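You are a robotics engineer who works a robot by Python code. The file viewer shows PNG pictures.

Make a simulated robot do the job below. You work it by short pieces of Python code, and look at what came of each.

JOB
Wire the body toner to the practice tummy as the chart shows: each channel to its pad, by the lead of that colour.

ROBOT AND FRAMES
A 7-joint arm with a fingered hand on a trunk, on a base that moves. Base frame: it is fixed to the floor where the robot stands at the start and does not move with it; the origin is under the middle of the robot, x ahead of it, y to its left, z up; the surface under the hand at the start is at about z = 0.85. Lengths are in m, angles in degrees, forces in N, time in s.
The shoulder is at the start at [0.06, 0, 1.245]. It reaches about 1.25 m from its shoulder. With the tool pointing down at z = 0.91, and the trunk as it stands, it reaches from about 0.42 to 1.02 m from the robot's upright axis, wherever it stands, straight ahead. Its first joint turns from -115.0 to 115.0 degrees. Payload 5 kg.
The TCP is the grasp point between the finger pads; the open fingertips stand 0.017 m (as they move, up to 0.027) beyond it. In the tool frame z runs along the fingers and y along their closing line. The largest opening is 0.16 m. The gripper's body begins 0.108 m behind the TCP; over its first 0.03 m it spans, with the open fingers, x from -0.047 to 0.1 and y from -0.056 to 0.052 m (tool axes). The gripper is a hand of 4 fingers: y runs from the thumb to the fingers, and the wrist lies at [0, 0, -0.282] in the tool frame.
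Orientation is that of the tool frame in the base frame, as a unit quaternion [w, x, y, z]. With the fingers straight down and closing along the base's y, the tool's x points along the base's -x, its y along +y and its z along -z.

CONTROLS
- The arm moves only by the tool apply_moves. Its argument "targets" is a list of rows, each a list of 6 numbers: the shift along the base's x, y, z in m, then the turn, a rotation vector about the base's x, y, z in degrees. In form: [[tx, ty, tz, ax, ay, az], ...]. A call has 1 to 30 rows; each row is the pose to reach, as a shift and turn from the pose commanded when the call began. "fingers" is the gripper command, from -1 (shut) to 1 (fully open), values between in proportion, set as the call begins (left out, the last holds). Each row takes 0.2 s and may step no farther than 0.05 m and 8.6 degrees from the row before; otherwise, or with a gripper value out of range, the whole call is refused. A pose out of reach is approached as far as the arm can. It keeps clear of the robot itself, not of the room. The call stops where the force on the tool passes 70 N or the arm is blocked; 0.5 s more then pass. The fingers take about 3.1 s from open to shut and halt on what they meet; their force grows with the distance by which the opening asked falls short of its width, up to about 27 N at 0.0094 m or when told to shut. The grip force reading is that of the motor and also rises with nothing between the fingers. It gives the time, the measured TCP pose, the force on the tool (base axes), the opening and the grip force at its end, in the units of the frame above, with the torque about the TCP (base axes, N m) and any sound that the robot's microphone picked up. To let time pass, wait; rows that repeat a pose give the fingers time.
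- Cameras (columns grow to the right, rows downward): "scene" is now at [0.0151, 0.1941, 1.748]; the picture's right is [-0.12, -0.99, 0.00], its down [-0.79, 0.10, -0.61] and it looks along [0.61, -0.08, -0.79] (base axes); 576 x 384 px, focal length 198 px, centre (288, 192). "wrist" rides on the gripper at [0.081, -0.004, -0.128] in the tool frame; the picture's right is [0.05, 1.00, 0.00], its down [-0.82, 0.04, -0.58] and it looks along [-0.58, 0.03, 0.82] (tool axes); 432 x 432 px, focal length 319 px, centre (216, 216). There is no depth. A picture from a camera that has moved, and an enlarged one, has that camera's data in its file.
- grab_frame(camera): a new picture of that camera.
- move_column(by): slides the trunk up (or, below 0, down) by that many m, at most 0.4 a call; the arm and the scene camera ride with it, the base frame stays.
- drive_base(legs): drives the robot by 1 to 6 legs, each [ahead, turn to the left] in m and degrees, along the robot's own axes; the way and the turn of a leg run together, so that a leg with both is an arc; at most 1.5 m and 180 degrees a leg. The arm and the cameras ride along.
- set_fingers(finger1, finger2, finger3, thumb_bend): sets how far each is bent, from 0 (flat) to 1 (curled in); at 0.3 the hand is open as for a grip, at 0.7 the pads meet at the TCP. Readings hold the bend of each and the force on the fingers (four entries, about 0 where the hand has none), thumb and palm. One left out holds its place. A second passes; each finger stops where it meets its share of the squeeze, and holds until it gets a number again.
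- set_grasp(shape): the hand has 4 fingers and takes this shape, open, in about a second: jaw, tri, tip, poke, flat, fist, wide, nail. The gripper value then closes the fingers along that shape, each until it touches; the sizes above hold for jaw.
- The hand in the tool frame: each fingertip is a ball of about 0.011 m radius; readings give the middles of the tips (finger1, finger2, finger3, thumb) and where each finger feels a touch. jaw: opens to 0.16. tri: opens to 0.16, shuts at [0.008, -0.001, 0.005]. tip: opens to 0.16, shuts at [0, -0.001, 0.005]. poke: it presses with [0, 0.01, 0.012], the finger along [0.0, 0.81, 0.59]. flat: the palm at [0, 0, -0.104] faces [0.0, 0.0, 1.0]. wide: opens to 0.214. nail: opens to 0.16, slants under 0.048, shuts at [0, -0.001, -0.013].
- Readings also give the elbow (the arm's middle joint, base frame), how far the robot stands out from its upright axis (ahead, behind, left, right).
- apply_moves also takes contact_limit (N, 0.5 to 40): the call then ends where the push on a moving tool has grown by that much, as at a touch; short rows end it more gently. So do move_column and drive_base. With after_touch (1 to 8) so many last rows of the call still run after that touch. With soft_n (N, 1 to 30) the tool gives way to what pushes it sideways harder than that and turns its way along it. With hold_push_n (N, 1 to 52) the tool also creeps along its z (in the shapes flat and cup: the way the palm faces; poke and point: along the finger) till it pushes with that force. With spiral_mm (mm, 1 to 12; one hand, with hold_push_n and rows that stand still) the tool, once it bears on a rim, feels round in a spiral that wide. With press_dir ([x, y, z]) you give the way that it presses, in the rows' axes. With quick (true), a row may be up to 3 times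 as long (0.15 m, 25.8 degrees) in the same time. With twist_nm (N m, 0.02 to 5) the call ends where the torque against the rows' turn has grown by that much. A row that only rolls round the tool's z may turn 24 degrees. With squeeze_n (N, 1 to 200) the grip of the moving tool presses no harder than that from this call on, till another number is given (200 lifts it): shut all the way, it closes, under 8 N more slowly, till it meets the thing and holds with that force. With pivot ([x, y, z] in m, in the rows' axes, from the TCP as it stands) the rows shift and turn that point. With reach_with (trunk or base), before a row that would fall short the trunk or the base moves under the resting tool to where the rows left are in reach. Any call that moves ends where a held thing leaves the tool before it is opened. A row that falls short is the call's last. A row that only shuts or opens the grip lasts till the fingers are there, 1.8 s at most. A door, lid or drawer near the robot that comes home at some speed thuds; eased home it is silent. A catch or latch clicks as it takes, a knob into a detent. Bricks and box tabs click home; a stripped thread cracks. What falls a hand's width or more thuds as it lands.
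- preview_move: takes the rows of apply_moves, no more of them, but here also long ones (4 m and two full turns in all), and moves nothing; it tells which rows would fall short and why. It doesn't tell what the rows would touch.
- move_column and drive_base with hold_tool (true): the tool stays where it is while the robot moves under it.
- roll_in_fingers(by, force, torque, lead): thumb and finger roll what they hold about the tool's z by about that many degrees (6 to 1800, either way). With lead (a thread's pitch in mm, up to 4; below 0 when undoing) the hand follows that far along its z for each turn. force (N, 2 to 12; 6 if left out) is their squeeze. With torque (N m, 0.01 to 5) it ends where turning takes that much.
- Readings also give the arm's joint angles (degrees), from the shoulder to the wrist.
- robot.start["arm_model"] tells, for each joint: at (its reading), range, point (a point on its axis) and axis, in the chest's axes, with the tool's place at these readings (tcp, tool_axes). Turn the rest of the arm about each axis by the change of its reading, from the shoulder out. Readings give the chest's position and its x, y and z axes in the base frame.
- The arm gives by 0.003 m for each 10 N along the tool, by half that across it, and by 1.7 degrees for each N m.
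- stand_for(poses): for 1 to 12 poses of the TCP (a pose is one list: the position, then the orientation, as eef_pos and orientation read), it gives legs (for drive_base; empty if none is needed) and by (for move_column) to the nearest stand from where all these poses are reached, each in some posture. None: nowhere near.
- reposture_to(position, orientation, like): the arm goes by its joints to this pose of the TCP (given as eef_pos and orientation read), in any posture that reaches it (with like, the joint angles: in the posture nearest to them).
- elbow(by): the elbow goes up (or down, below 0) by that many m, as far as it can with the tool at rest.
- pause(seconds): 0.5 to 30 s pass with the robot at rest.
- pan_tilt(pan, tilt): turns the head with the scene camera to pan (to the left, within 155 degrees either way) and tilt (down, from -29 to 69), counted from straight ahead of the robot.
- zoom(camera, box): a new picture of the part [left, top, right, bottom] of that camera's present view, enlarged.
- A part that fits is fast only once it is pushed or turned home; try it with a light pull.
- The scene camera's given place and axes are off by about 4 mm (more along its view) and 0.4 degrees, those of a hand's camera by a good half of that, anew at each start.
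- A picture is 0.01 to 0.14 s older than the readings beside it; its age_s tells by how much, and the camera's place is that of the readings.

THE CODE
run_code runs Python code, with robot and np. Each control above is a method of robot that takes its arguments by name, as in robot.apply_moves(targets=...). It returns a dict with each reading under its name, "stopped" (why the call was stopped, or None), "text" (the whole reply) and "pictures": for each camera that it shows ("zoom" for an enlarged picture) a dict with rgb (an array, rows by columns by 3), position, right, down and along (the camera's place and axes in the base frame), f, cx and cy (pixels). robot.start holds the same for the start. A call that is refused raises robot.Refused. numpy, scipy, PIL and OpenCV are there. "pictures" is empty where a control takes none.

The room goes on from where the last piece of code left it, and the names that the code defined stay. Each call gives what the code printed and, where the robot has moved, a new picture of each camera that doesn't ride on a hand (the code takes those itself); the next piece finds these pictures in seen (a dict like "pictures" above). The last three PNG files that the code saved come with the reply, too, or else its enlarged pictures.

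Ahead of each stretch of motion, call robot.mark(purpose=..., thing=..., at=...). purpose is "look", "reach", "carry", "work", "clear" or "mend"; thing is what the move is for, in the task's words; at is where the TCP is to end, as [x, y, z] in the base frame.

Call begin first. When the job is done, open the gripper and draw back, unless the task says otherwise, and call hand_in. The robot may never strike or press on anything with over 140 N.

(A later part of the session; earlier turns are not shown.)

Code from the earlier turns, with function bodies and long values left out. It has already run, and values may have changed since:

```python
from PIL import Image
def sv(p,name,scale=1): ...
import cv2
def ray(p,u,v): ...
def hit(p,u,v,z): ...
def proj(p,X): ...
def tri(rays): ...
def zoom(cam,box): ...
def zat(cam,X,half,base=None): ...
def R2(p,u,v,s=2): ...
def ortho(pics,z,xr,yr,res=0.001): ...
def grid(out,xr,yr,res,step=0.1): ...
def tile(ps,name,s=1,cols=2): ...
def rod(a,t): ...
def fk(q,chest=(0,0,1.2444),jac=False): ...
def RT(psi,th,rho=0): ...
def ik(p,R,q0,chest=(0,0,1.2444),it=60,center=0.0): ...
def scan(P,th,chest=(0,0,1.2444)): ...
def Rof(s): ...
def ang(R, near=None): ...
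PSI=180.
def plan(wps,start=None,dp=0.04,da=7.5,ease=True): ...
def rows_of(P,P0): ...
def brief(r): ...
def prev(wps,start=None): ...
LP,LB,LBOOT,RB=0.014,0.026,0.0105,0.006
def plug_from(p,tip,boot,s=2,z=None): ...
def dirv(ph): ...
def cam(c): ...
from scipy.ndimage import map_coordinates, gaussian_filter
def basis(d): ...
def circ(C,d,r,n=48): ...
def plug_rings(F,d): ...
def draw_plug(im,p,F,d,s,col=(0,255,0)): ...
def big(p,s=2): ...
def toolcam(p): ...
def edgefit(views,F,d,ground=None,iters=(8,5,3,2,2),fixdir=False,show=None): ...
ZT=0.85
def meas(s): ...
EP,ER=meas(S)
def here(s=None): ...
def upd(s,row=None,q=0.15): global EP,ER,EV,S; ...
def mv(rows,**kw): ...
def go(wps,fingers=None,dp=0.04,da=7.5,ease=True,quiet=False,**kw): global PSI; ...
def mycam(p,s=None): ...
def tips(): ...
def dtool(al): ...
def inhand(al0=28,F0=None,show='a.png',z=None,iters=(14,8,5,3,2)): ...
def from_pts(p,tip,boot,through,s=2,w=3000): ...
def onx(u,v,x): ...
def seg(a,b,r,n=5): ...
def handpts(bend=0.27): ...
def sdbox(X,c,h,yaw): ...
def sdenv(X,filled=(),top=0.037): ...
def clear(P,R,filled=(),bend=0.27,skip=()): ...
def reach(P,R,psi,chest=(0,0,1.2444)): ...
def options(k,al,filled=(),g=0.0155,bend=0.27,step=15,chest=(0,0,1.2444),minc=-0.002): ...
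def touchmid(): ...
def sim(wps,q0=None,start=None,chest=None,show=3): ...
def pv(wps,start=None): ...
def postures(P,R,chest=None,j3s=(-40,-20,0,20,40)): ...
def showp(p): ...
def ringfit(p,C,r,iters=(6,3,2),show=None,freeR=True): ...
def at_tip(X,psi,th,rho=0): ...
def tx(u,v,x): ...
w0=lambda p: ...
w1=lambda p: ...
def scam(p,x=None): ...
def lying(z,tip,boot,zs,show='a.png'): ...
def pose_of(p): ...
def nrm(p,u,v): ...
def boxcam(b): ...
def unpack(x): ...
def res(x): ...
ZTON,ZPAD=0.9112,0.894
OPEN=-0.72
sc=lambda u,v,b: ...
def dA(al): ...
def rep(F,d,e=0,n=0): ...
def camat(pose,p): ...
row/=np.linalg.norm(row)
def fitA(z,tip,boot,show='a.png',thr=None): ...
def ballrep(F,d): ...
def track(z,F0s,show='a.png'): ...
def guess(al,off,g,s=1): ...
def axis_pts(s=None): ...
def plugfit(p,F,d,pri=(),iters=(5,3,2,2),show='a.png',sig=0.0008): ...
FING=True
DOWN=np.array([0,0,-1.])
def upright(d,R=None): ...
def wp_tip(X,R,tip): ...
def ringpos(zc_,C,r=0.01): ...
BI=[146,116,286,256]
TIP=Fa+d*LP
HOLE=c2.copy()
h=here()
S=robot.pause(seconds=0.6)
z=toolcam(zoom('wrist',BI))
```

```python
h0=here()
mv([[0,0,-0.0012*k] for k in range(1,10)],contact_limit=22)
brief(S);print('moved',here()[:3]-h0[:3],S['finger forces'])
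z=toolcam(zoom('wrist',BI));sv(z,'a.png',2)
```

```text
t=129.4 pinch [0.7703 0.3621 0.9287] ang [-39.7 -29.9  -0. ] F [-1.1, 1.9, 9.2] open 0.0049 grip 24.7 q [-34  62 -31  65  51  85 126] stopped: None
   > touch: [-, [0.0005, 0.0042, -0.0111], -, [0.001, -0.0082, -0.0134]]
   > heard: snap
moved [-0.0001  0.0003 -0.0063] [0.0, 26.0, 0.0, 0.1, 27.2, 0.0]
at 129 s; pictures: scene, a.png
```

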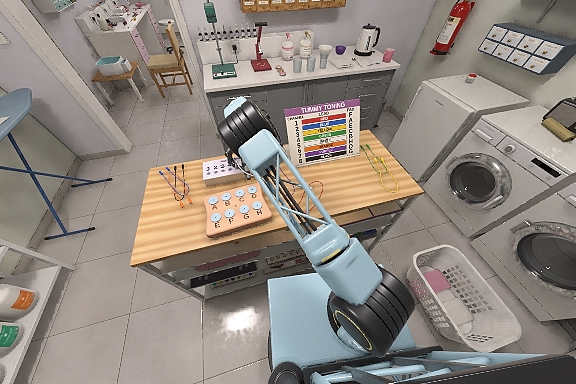

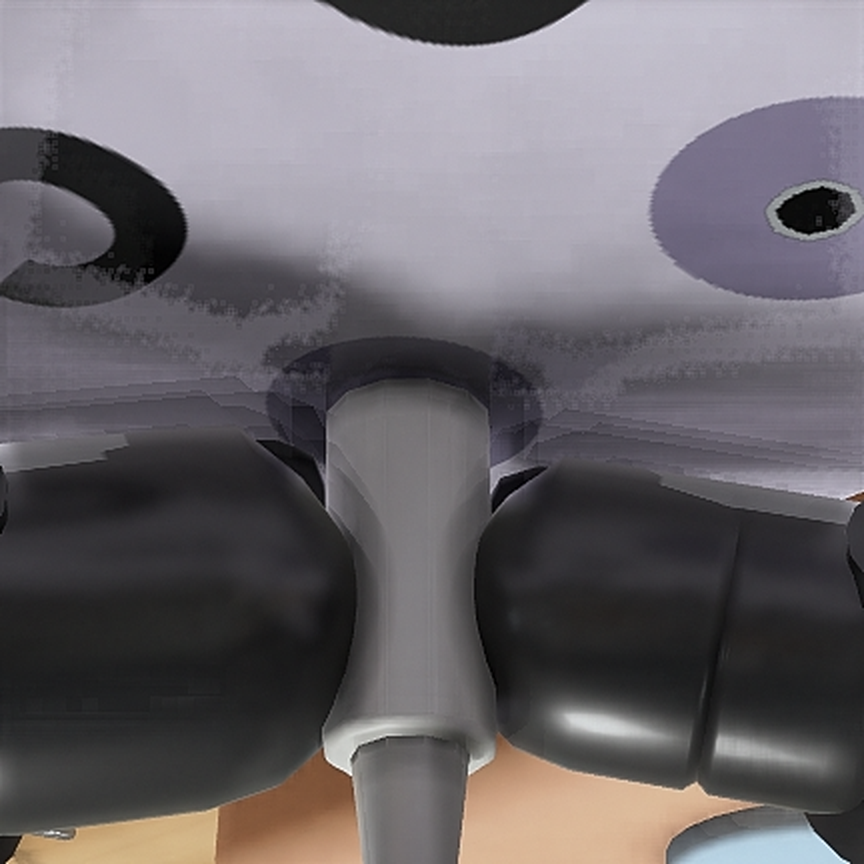

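```python
mv([[0,0,0.003],[0,0,0.0052],[0,0,0.0052],[0,0,0.0052]])
brief(S);print('moved',here()[:3]-h0[:3])
z=toolcam(zoom('wrist',BI));sv(z,'a.png',2)
sv(zoom('scene',[195,120,360,230]),'b.png',2)
```

```text
t=130.2 pinch [0.7701 0.3618 0.9301] ang [-39.7 -29.9   0.1] F [0.8, 2.3, 0.1] open 0.0044 grip 25.4 q [-34  61 -31  65  50  85 126] stopped: None
   > mean force: [1.01, 2.11, 0.77]
   > touch: [-, [0.0009, 0.0043, -0.0116], -, [0.0002, -0.0073, -0.0137]]
moved [-0.0002  0.     -0.0049]
at 130 s; pictures: scene, a.png, b.png
```

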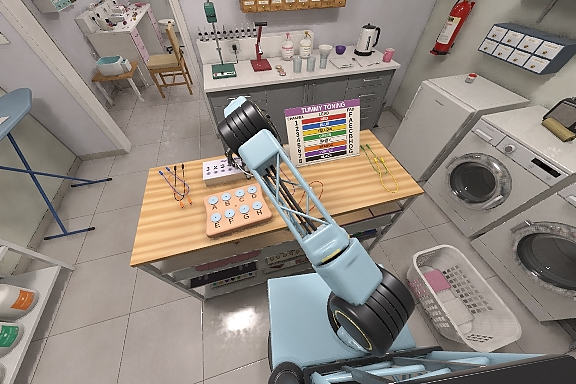

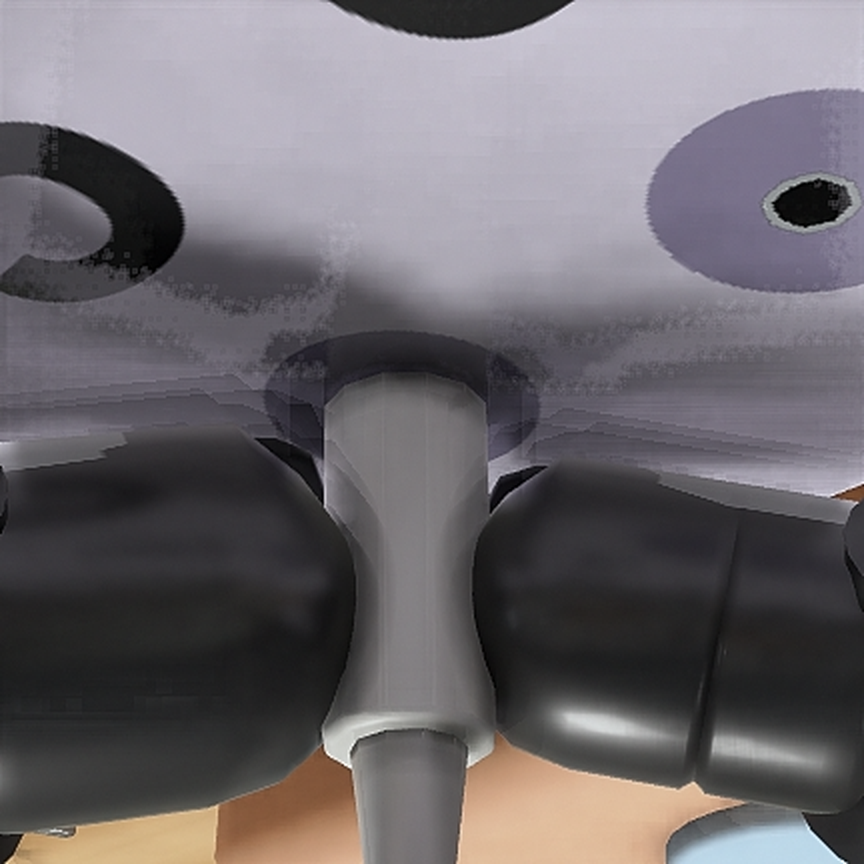

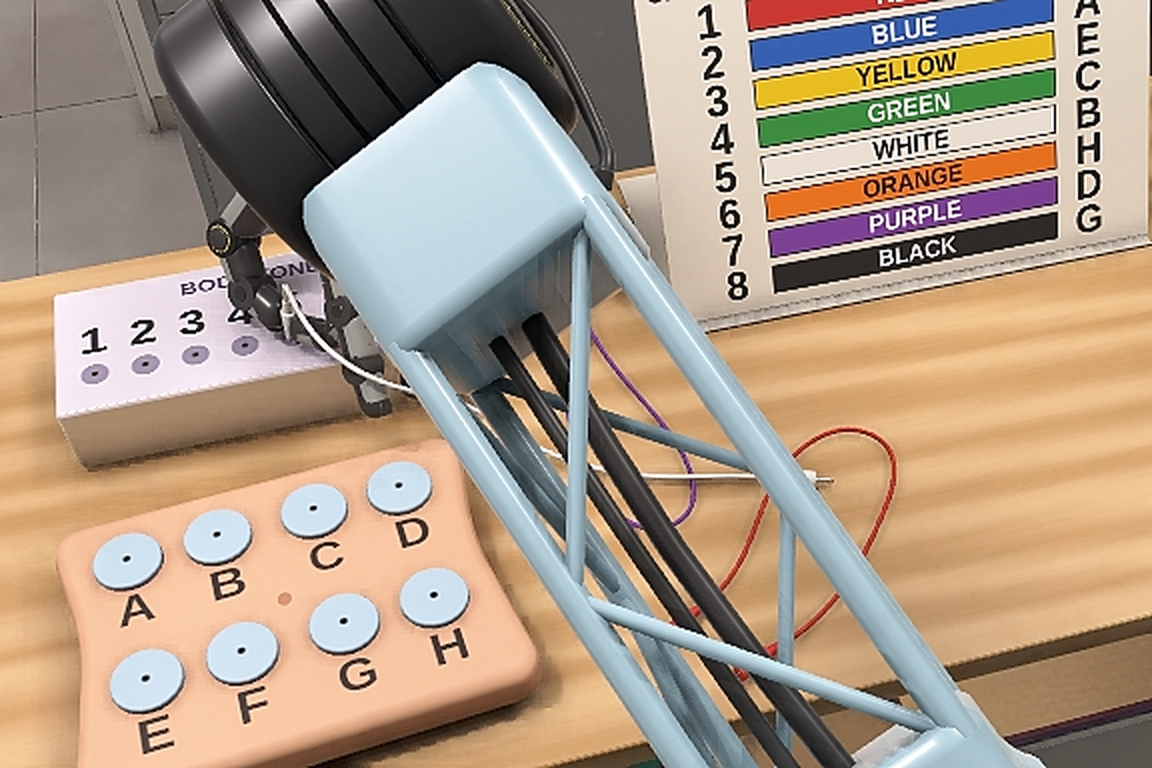

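```python
mv([[0,0,0.002]]*3)
brief(S);print('moved',here()[:3]-h0[:3])
z=toolcam(zoom('wrist',BI));sv(z,'a.png',2)
sv(cam('wrist'),'b.png',2)
```

```text
t=130.9 pinch [0.7703 0.3617 0.9313] ang [-39.7 -30.    0.1] F [1.1, 2.6, -0.7] open 0.0035 grip 25.2 q [-34  61 -31  65  50  85 126] stopped: None
   > mean force: [0.84, 2.66, 0.21]
   > touch: [-, [0.0001, 0.0027, -0.0113], -, [-0.0006, -0.0076, -0.0124]]
moved [ 0.     -0.0001 -0.0037]
at 131 s; pictures: scene, a.png, b.png
```

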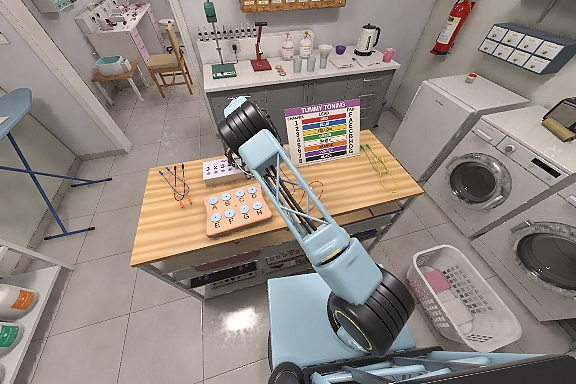

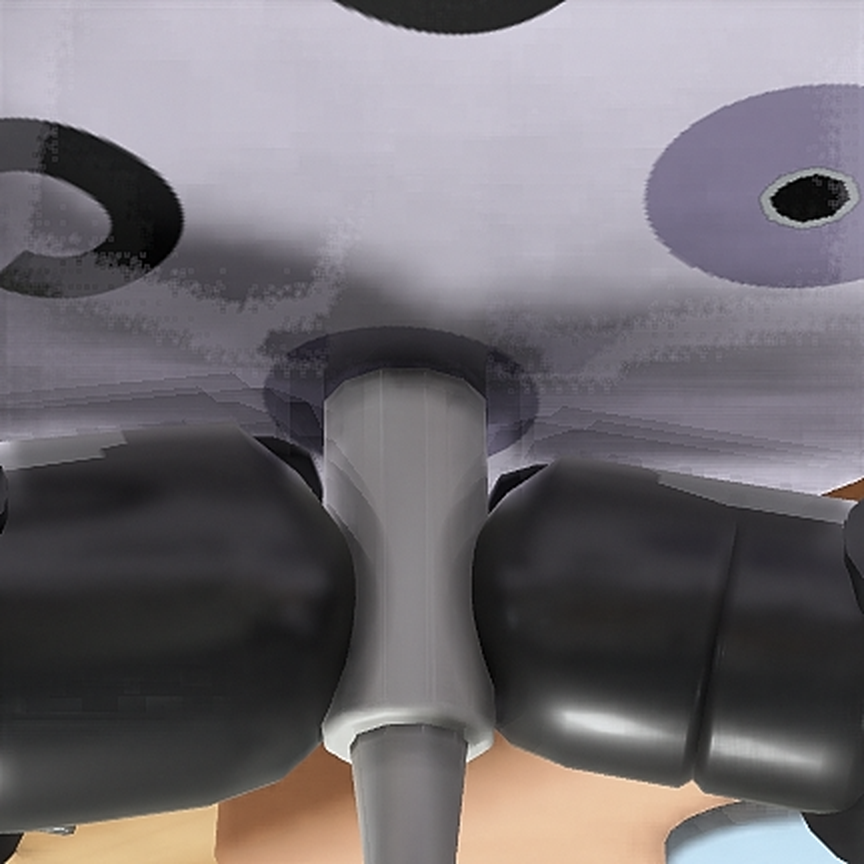

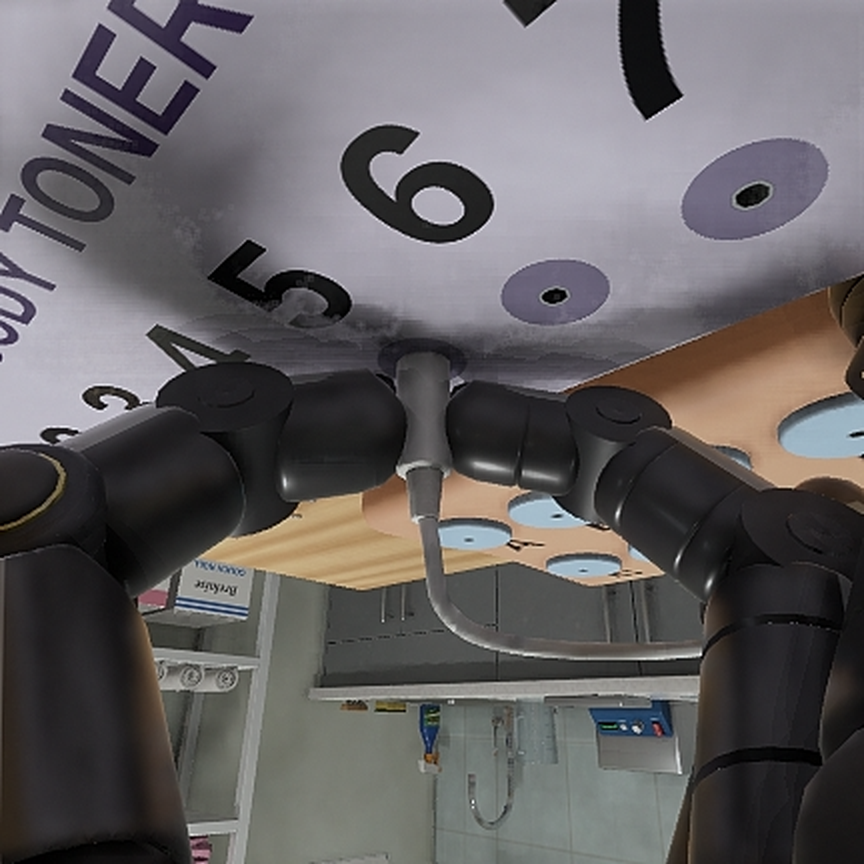

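```python
mv([[0,0,0.001*k] for k in range(1,5)],contact_limit=2.5)
S=robot.pause(seconds=0.5)
brief(S);print('moved',here()[:3]-h0[:3])
z=toolcam(zoom('wrist',BI));sv(z,'a.png',2)
```

```text
t=132.9 pinch [0.7704 0.3612 0.9321] ang [-39.8 -30.    0.1] F [0.3, 2.1, 0.5] open 0.0038 grip 24.9 q [-34  61 -31  65  50  85 126] stopped: None
   > mean force: [0.55, 1.62, 1.13]
   > touch: [-, [-0.0003, 0.0035, -0.0122], -, [-0.0002, -0.0081, -0.0135]]
moved [ 0.     -0.0006 -0.0029]
at 133 s; pictures: scene, a.png
```

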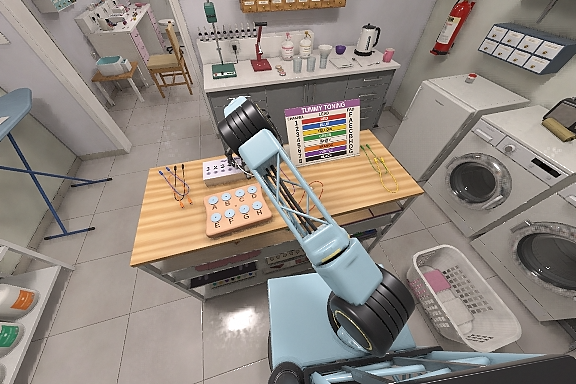

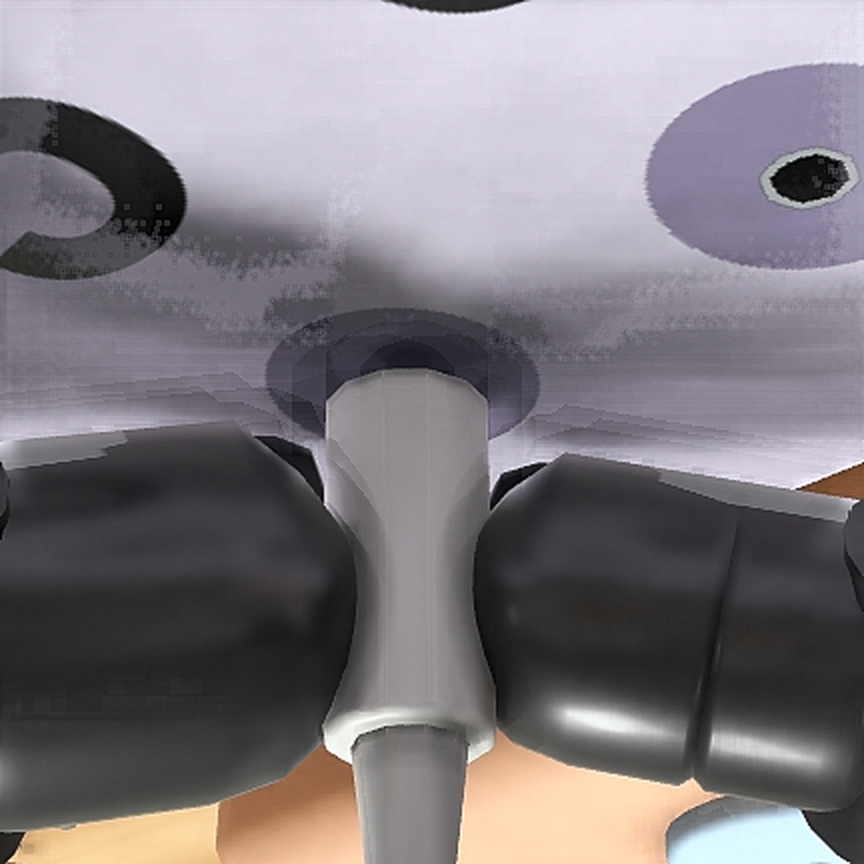

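```python
def gap_now():
    z=zoom('wrist',BI);im=np.asarray(z['rgb']).astype(float)
    col=im[130:215,199:207].mean((1,2));g=np.diff(gaussian_filter(col,0.7))
    face=g[45:].argmax()+45;ring=g[:face-8].argmin()
    return (130+ring)*2,(130+face)*2,z
robot.mark(purpose='work',thing='white plug into channel 5',at=[0.77,0.362,0.917])
for k in range(6):
    mv([[0.0001,0.0002,-0.0015]]*2)
    a,b,z=gap_now();print(k,S['mean force'] if 'mean force' in S else S['wrist_force'],S.get('heard'),'ring',a,'face',b,'diff',b-a,'z %.4f'%here()[2],S['finger forces'])
    if S['wrist_force'][2]>17: break
sv(z,'a.png',2)
```

```text
0 [-1.1, 0.8, 3.0] None ring 308 face 368 diff 60 z 0.9313 [0.0, 23.7, 0.0, 0.0, 24.1, 0.0]
1 [-0.7, 1.2, 7.6] None ring 312 face 372 diff 60 z 0.9307 [0.0, 25.4, 0.1, 0.1, 25.5, 0.1]
2 [-0.5, 0.4, 8.5] None ring 322 face 374 diff 52 z 0.9293 [0.1, 26.1, 0.1, 0.0, 25.9, 0.0]
3 [-1.6, 0.7, 9.4] None ring 338 face 382 diff 44 z 0.9278 [0.0, 26.4, 0.0, 0.1, 26.0, 0.0]
4 [-2.2, 1.2, 11.6] None ring 342 face 384 diff 42 z 0.9268 [0.0, 27.4, 0.0, 0.0, 27.0, 0.0]
5 [-2.3, 0.7, 13.6] None ring 344 face 386 diff 42 z 0.9260 [0.0, 28.1, 0.0, 0.0, 27.8, 0.1]
at 136 s; pictures: scene, a.png
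```

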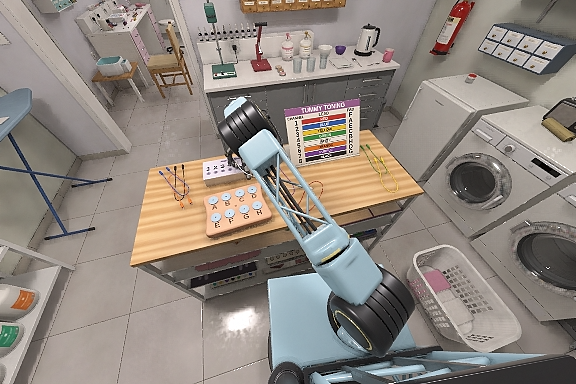

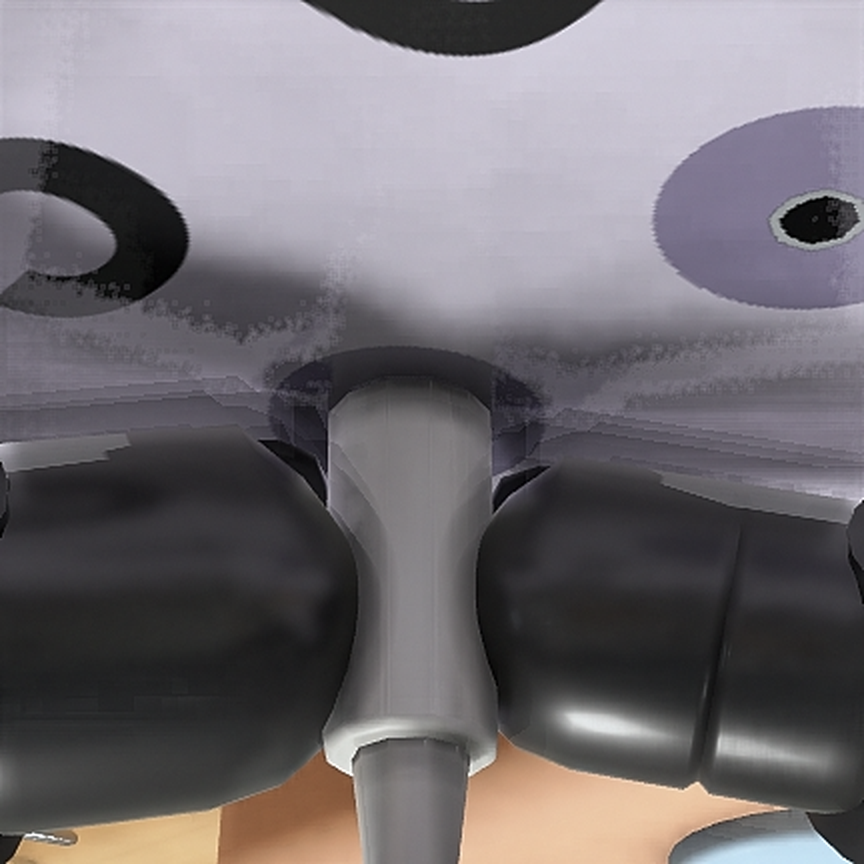

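```python
mv([[0,0,0.003],[0,0,0.006],[0,0,0.006]])
for k in range(8):
    a,b,z=gap_now();fz=S.get('mean force',S['wrist_force'])
    print(k,fz,S['wrist_force'],S.get('heard'),'ring',a,'face',b,'diff',b-a,'z %.4f'%here()[2])
    if fz[2]<-2.5 or b-a>47: break
    mv([[0,0,0.001]]*3)
sv(z,'a.png',2);print([k for k in S if k not in robot.start])
```

```text
0 [-1.7, -2.0, 2.0] [-1.7, -2.0, 2.0] None ring 338 face 398 diff 60 z 0.9308
['touch', "joints allow a turn about the tool's z of"]
at 137 s; pictures: scene, a.png
```

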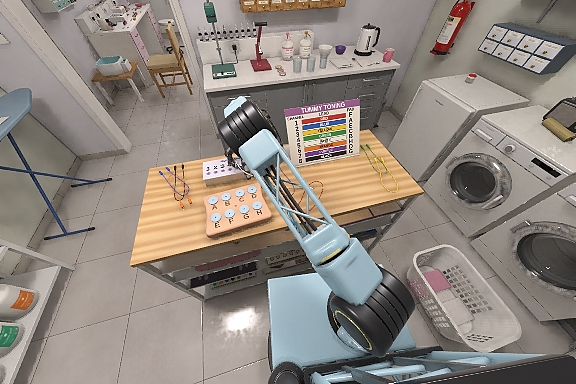

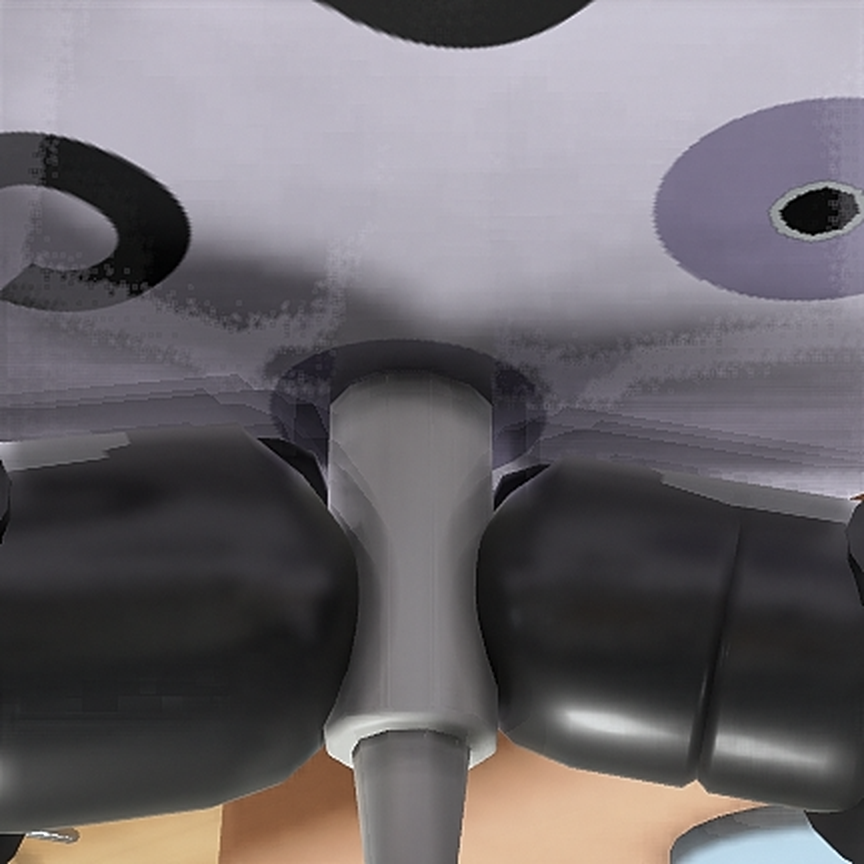

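```python
zc_=mycam(zoom('wrist',[146,116,286,256]));c6,c6s=ringpos(zc_,hit(zc_,820/2,210/2,ZTON+0.001))
zz=mycam(zoom('wrist',[180,160,252,232]))
c5=ringfit(zz,c6s-row*0.036,0.01,freeR=False,iters=(6,3,2));print(c5)
im=big(zz)
for q in proj(zz,circ(c5[0],DOWN,0.01))*2: cv2.circle(im,(int(q[0]),int(q[1])),1,(0,0,255),-1)
for dz,col in ((0,(0,255,0)),(0.001,(255,0,0))):
    for q in proj(zz,circ(c5[0]+[0,0,dz],DOWN,0.0058))*2: cv2.circle(im,(int(q[0]),int(q[1])),1,col,-1)
Image.fromarray(im).save('a.png')
print(S['text'])
```

```text
ring [0.7737 0.3287 0.9122] r 0.01031 e 0.25 n 51 by size [0.7765 0.3274 0.9145]
(array([0.7713, 0.3628, 0.9145]), np.float64(0.01), 0.5177764249226482, 71)
clock: 136.6
eef_pos: [0.7637, 0.3647, 0.9165]
orientation: [-0.086, 0.908, -0.329, -0.244]
wrist_force: [-1.7, -2.0, 2.0]
torque: [-0.04, 0.0, -0.02]
opening: 0.0045
finger_force: 25.2
shape: nail
bend: [0.27, 0.74, 0.17, 0.58]
finger forces: [0.0, 26.1, 0.0, 0.1, 24.1, 0.1]
fingertips: [[0.0299, 0.0949, 0.0059], [0.0004, 0.0113, -0.0122], [-0.0298, 0.1045, -0.0001], [-0.0009, -0.0163, -0.015]]
touch: [-, [0.0009, 0.0041, -0.0109], -, [-0.0007, -0.0084, -0.0141]]
joint angles: [-34.1, 61.4, -31.0, 64.6, 50.3, 85.2, 126.3]
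elbow: [0.4489, 0.2392, 1.3476]
joints allow a turn about the tool's z of: [50.0, -350.0]
trunk travel left (down, up): [-0.496, 0.494]
robot x, y, heading: [-0.0003, 0.0023, 0.2]
stands out: [0.927, 0.31, 0.424, 0.35]
chest position: [-0.0004, 0.001, 1.1405]
chest axes: [[1.0, -0.0002, 0.0], [0.0002, 1.0, -0.0002], [0.0, 0.0002, 1.0]]
head pan, tilt: [-7.1, 52.3]
at 137 s; pictures: a.png
```

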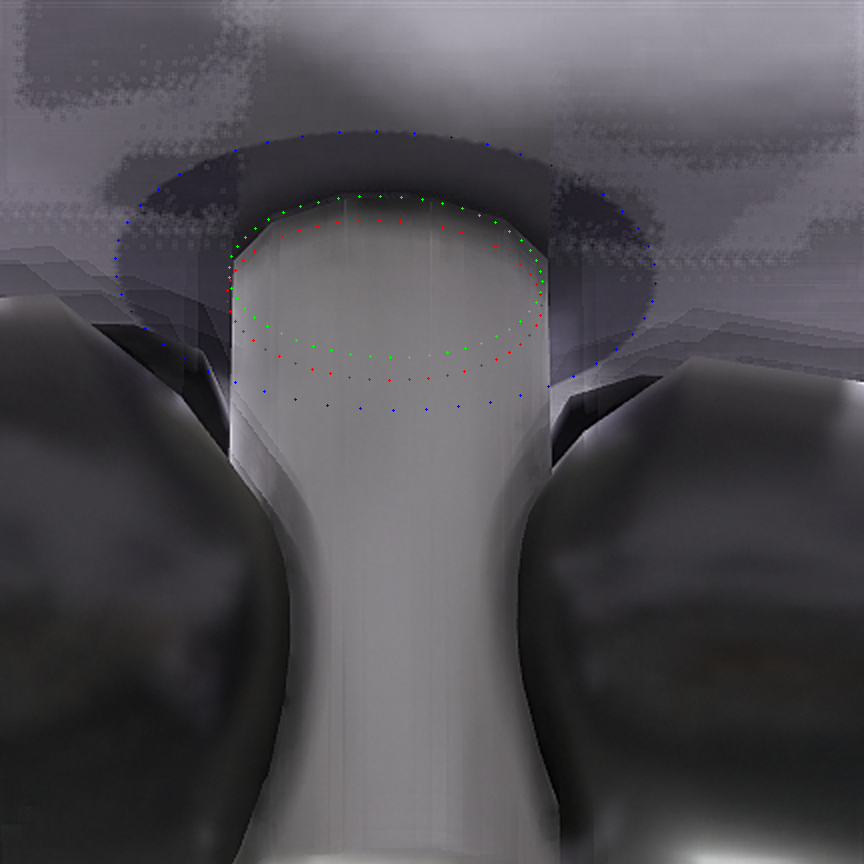

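```python
import re
def meanF(s=None):
    s=s or S;m=re.search(r'mean force: \[([^\]]*)\]',s['text'])
    return np.array([float(v) for v in m.group(1).split(',')]) if m else np.array(s['wrist_force'])
def gap_now():
    z=zoom('wrist',BI);im=np.asarray(z['rgb']).astype(float)
    g=np.diff(gaussian_filter(im[:,199:207].mean((1,2)),0.7))
    ring=140+g[140:178].argmin();rear=350+g[350:385].argmin();return ring*2,rear*2,z
a,b,z=gap_now();d0=b-a;print(a,b,d0)
for k in range(6):
    mv([[0,0,0.001]]*3)
    a,b,z=gap_now();fz=meanF();print(k,fz,a,b,b-a)
    if fz[2]<-2.5 or b-a>d0+4: break
sv(z,'a.png',2)
```

```text
338 728 390
0 [-0.46 -1.13  1.17] 336 726 390
1 [-0.35 -1.31  0.17] 332 724 392
2 [-0.26 -1.21  0.07] 328 720 392
3 [ 0.2  -1.31 -1.41] 320 716 396
at 139 s; pictures: scene, a.png
```

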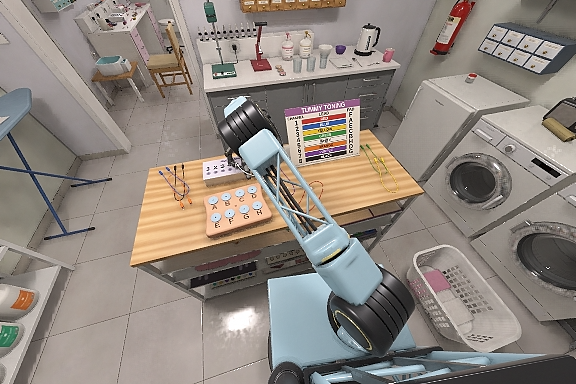

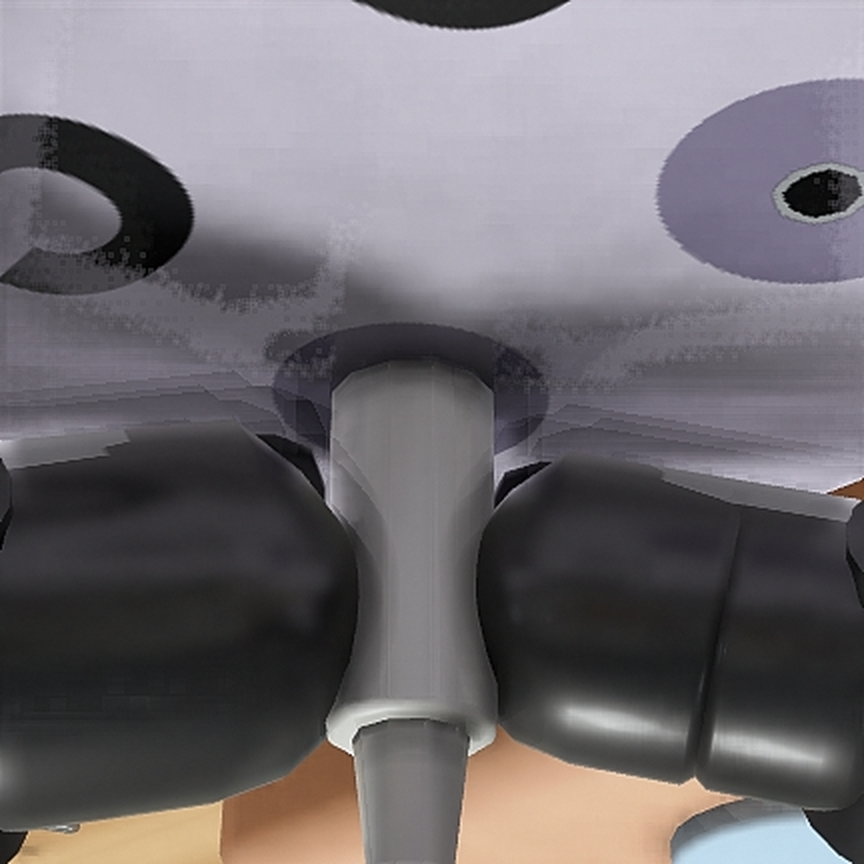

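```python
mv([[0,0,-0.004],[0,0,-0.0075],[0,0,-0.010],[0,0,-0.011],[0,0,-0.011]]);print(meanF(),gap_now()[:2])
robot.mark(purpose='clear',thing='white plug in channel 5',at=[0.80,0.33,1.03])
mv([[0,0,0.003],[0,0,0.0055]]);print(meanF())
mv([[0,0,0]],fingers=OPEN);upd(S);brief(S)
z=zoom('wrist',BI);sv(z,'a.png',2)
h=here();bz=-ER[:,2]
W=[list(h[:3]+bz*0.03+dirv(-40)*0.01)+[-40,-30,0],list(h[:3]+[0.03,-0.035,0.12])+[-30,-15,0],[0.72,0.17,1.06,10,0,0]]
sim(W)
if pv(W): go(W,dp=0.028)
sv(zoom('scene',[190,130,355,240]),'b.png',2);sv(cam('wrist'),'c.png',2)
```

```text
[-3.2 -1.4 13.6] (np.int64(344), np.int64(738))
[-2.4 -3.1  1.2]
t=143.0 pinch [0.7711 0.363  0.9267] ang [-39.7 -30.    0.2] F [-0.5, 0.4, 1.1] open 0.0238 grip 0.1 q [-34  62 -31  64  50  85 126] stopped: None
   > mean force: [-0.23, -0.35, 0.32]
   > touch: [-, -, -, [0.0085, -0.0149, -0.0021]]
1 [  0.79   0.35   0.95 -39.99 -29.98   0.  ] [-32  61 -31  61  50  88 127] 0.0000 elbow [0.46 0.22 1.35]
4 [  0.8    0.33   1.05 -29.68 -14.75   0.  ] [-38  54 -37  62  39  85 122] 0.0000 elbow [0.41 0.24 1.41]
7 [  0.78   0.26   1.06 -11.    -4.06   0.  ] [-43  45 -40  78  30  71 101] 0.0000 elbow [0.36 0.24 1.47]
10 [ 0.72  0.17  1.06 10.    0.    0.  ] [-42  34 -39  96  24  58  75] 0.0000 elbow [0.31 0.19 1.54]
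[ 0.72  0.17  1.06 10.    0.    0.  ] 10 rows: every row is in reach
t=146.4 pinch [0.7198 0.1696 1.0587] ang [10.  -0.2  0.1] F [-1.0, 0.9, -0.9] open 0.0236 grip 0.1 q [-41  34 -38  96  24  58  76] stopped: None
at 146 s; pictures: scene, a.png, b.png, c.png
```

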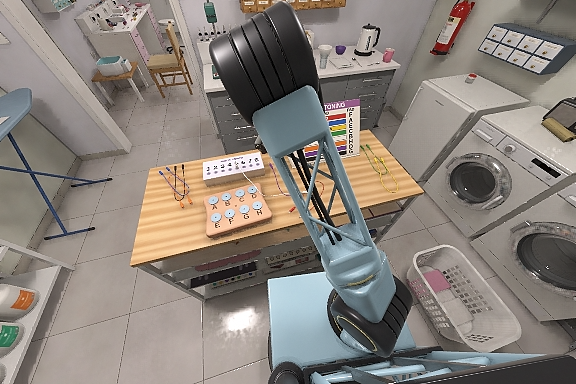

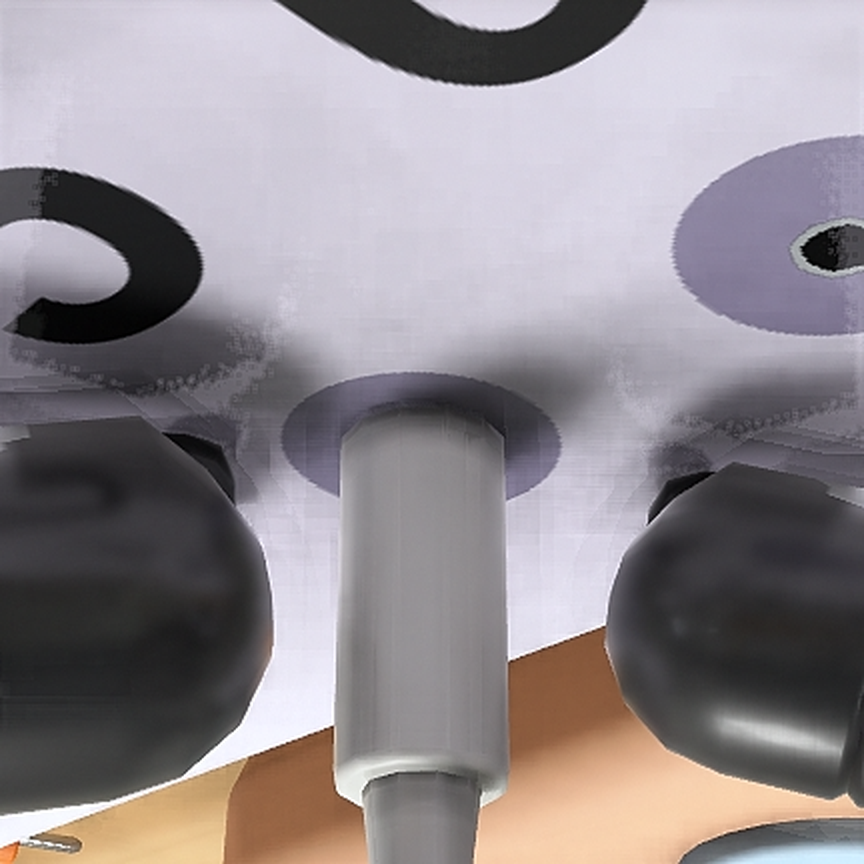

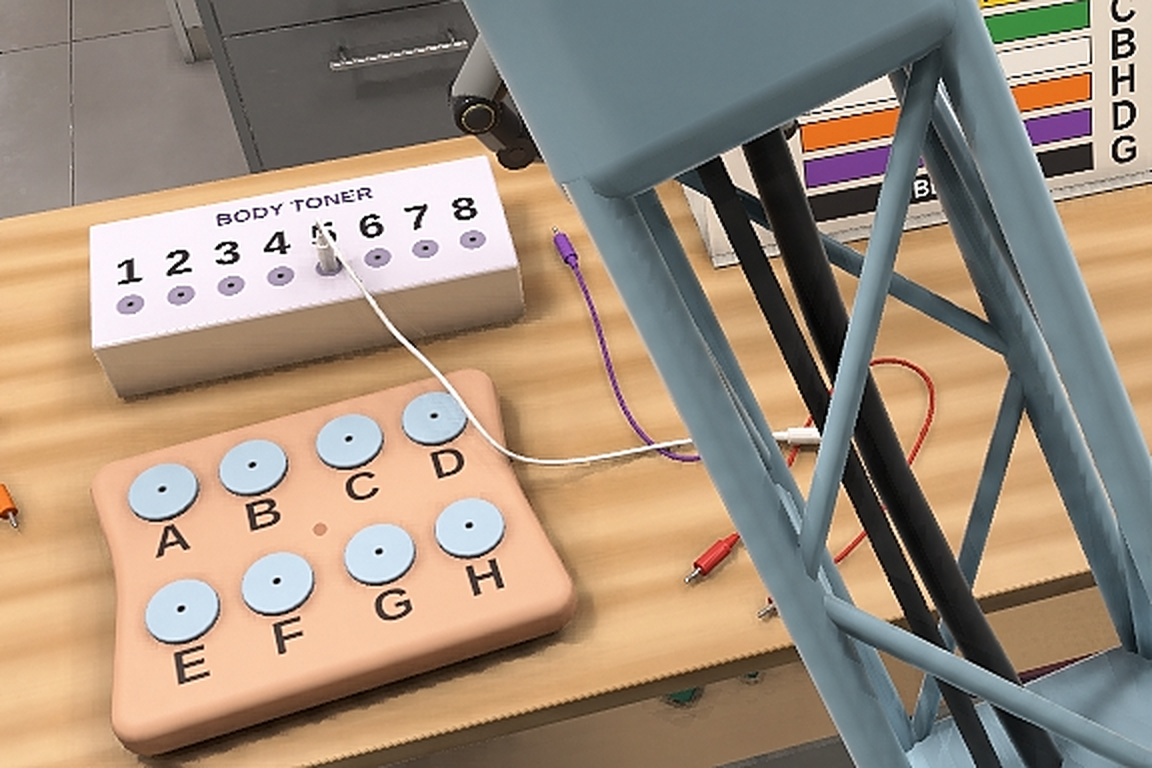

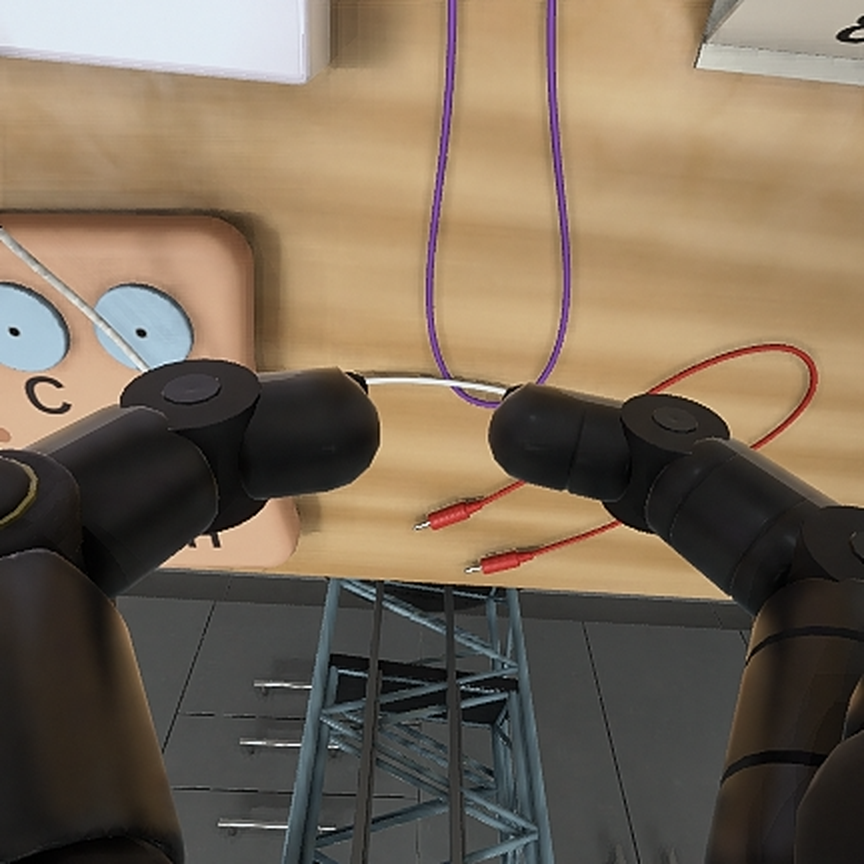

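```python
zs_=scam(zoom('scene',[190,130,355,240]))
a=hit(zs_,790/2,436/2,0.856);b=hit(zs_,700/2,441/2,0.853);ph=np.degrees(np.arctan2(*(a-b)[[1,0]]))%360;g=a+dirv(ph)*0.011;print(a,ph,g)
PINP=np.array([0,-0.0015,-0.006]);PINB=np.array([0,-0.0022,-0.0136]);PIN=PINP
robot.mark(purpose='reach',thing='white lead, second plug',at=[float(g[0]),float(g[1]),0.85])
W=[[g[0]+0.01,g[1]+0.02,0.95,ph-180-10,0,1],[g[0],g[1],0.895,ph-180,0,1]]
if pv(W): go(W)
z=mycam(zoom('wrist',[136,96,296,256]));sv(z,'a.png',2)
```

```text
[0.6112 0.0384 0.856 ] 264.5819117607157 [0.6102 0.0274 0.856 ]
[ 0.61   0.027  0.895 84.582  0.     1.   ] 11 rows: every row is in reach
t=149.5 pinch [0.6092 0.0276 0.895 ] ang [84.4  0.   0.7] F [0.0, -0.1, -0.1] open 0.0236 grip 0.0 q [-17  31 -17 121  17  30  -7] stopped: None
at 150 s; pictures: scene, a.png
```

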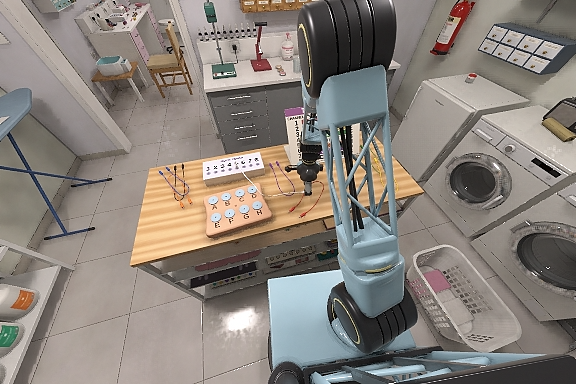

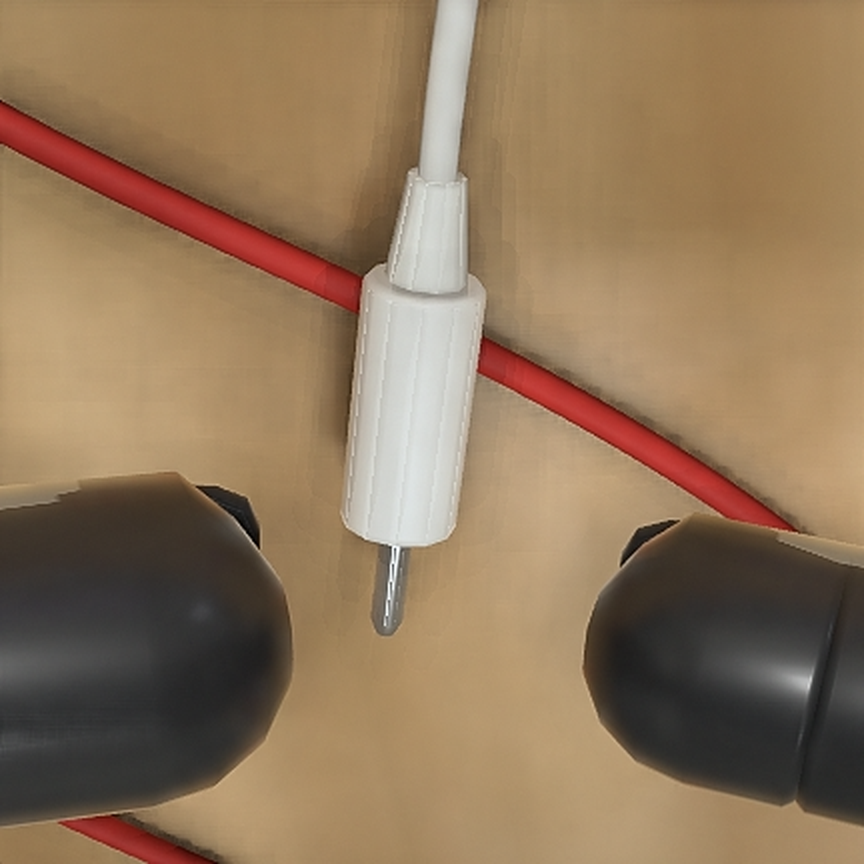

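```python
def fit_lying(z,tip,boot,zs=ZT,show='a.png',raised=0):
    global FING
    f_,ph,L=plug_from(z,tip,boot,z=zs+RB+raised);FING=False
    F,d,e,n=plugfit(z,f_,dirv(ph),pri=[f_,f_-dirv(ph)*0.026],sig=0.004,show=show);FING=True
    ph2=np.degrees(np.arctan2(d[1],d[0]))%360
    print('picked',f_,'%.1f L %.4f'%(ph,L),'fit',F,'%.1f'%ph2,'slope %.1f'%np.degrees(np.arcsin(d[2])),'e %.2f n %d'%(e,n));return F,d,ph2
def near(a,ref): return ref+(a-ref+180)%360-180
def grab(F,d,side,g=0.015,zs=ZT,sq=5,rho=1.0,lift=0.02):
    """side +1: pin toward the camera, -1: boot toward the camera"""
    global PIN
    PIN=PINP;ph=np.degrees(np.arctan2(d[1],d[0]));psi=near(ph+(0 if side>0 else 180),PSI);G=F-d*g
    go([[G[0],G[1],zs+0.0135,psi,0,rho]],dp=0.012,quiet=True)
    mv([[0,0,-0.002*k] for k in range(1,8)],contact_limit=2.5);print('down',here()[:3],S['finger forces'],S.get('touch'),bool(S['stopped']))
    mv([[0,0,0]]*2,fingers=-1,squeeze_n=sq,hold_push_n=2.5,press_dir=[0,0,-1]);print('shut',S['opening'],S['finger forces'],S.get('touch'))
def inhand(F0s,show='a.png',box=None,iters=(12,8,5,3,2)):
    z=toolcam(zoom('wrist',box or BH));best=None;ap=axis_pts()
    for F0,d0 in F0s:
        try: r=plugfit(z,F0,d0,ap,iters=iters,show=None,sig=0.001)
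        except Exception as ex: continue
        if best is None or r[2]/r[3]**.5<best[2]/best[3]**.5: best=r
    F,d,e,n=plugfit(z,best[0],best[1],ap,iters=(2,),show=show,sig=0.001);rep(F,d,e,n);ballrep(F,d);return F,d
BH=[136,126,296,286]
F,d,ph=fit_lying(z,(386,632),(438,178),raised=0.002)
grab(F,d,-1)
robot.mark(purpose='carry',thing='white lead, second plug',at=[0.61,0.027,0.88])
mv([[0,0,0.006],[0,0,0.014],[0,0,0.024]]);brief(S);print(S['finger forces'])
F,d=inhand([guess(a,0.006,0.015,-1) for a in (0,8)],show='b.png')
```

```text
picked [0.606  0.0137 0.858 ] 261.2 L 0.0513 fit [0.606  0.0157 0.8617] 261.0 slope 1.6 e 0.18 n 223
down [0.6087 0.0305 0.8564] [0.0, 0.1, 0.0, 0.0, 0.0, 0.1] None True
shut 0.0073 [0.0, 3.1, 0.0, 0.0, 3.4, 0.0] [None, [0.0002, 0.005, -0.0097], None, [0.0005, -0.0075, -0.0104]]
t=155.2 pinch [0.6084 0.0299 0.8797] ang [81.1 -0.1  1. ] F [0.1, 1.1, -0.5] open 0.0069 grip 4.5 q [-18  32 -17 121  19  28  -5] stopped: None
   > touch: [-, [-0.0006, 0.0044, -0.0092], -, [0.0, -0.0079, -0.01]]
[0.1, 3.5, 0.0, 0.0, 3.7, 0.0]
face [-0.0133 -0.0012 -0.0094] alpha -5.2 skew 2.5 tip [-0.0272 -0.0006 -0.0107] err 0.28 n 178 axis z at x=0: -0.0082
   ball line: 12.8 mm behind the face, off axis 5.3 mm
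at 155 s; pictures: scene, a.png, b.png
```

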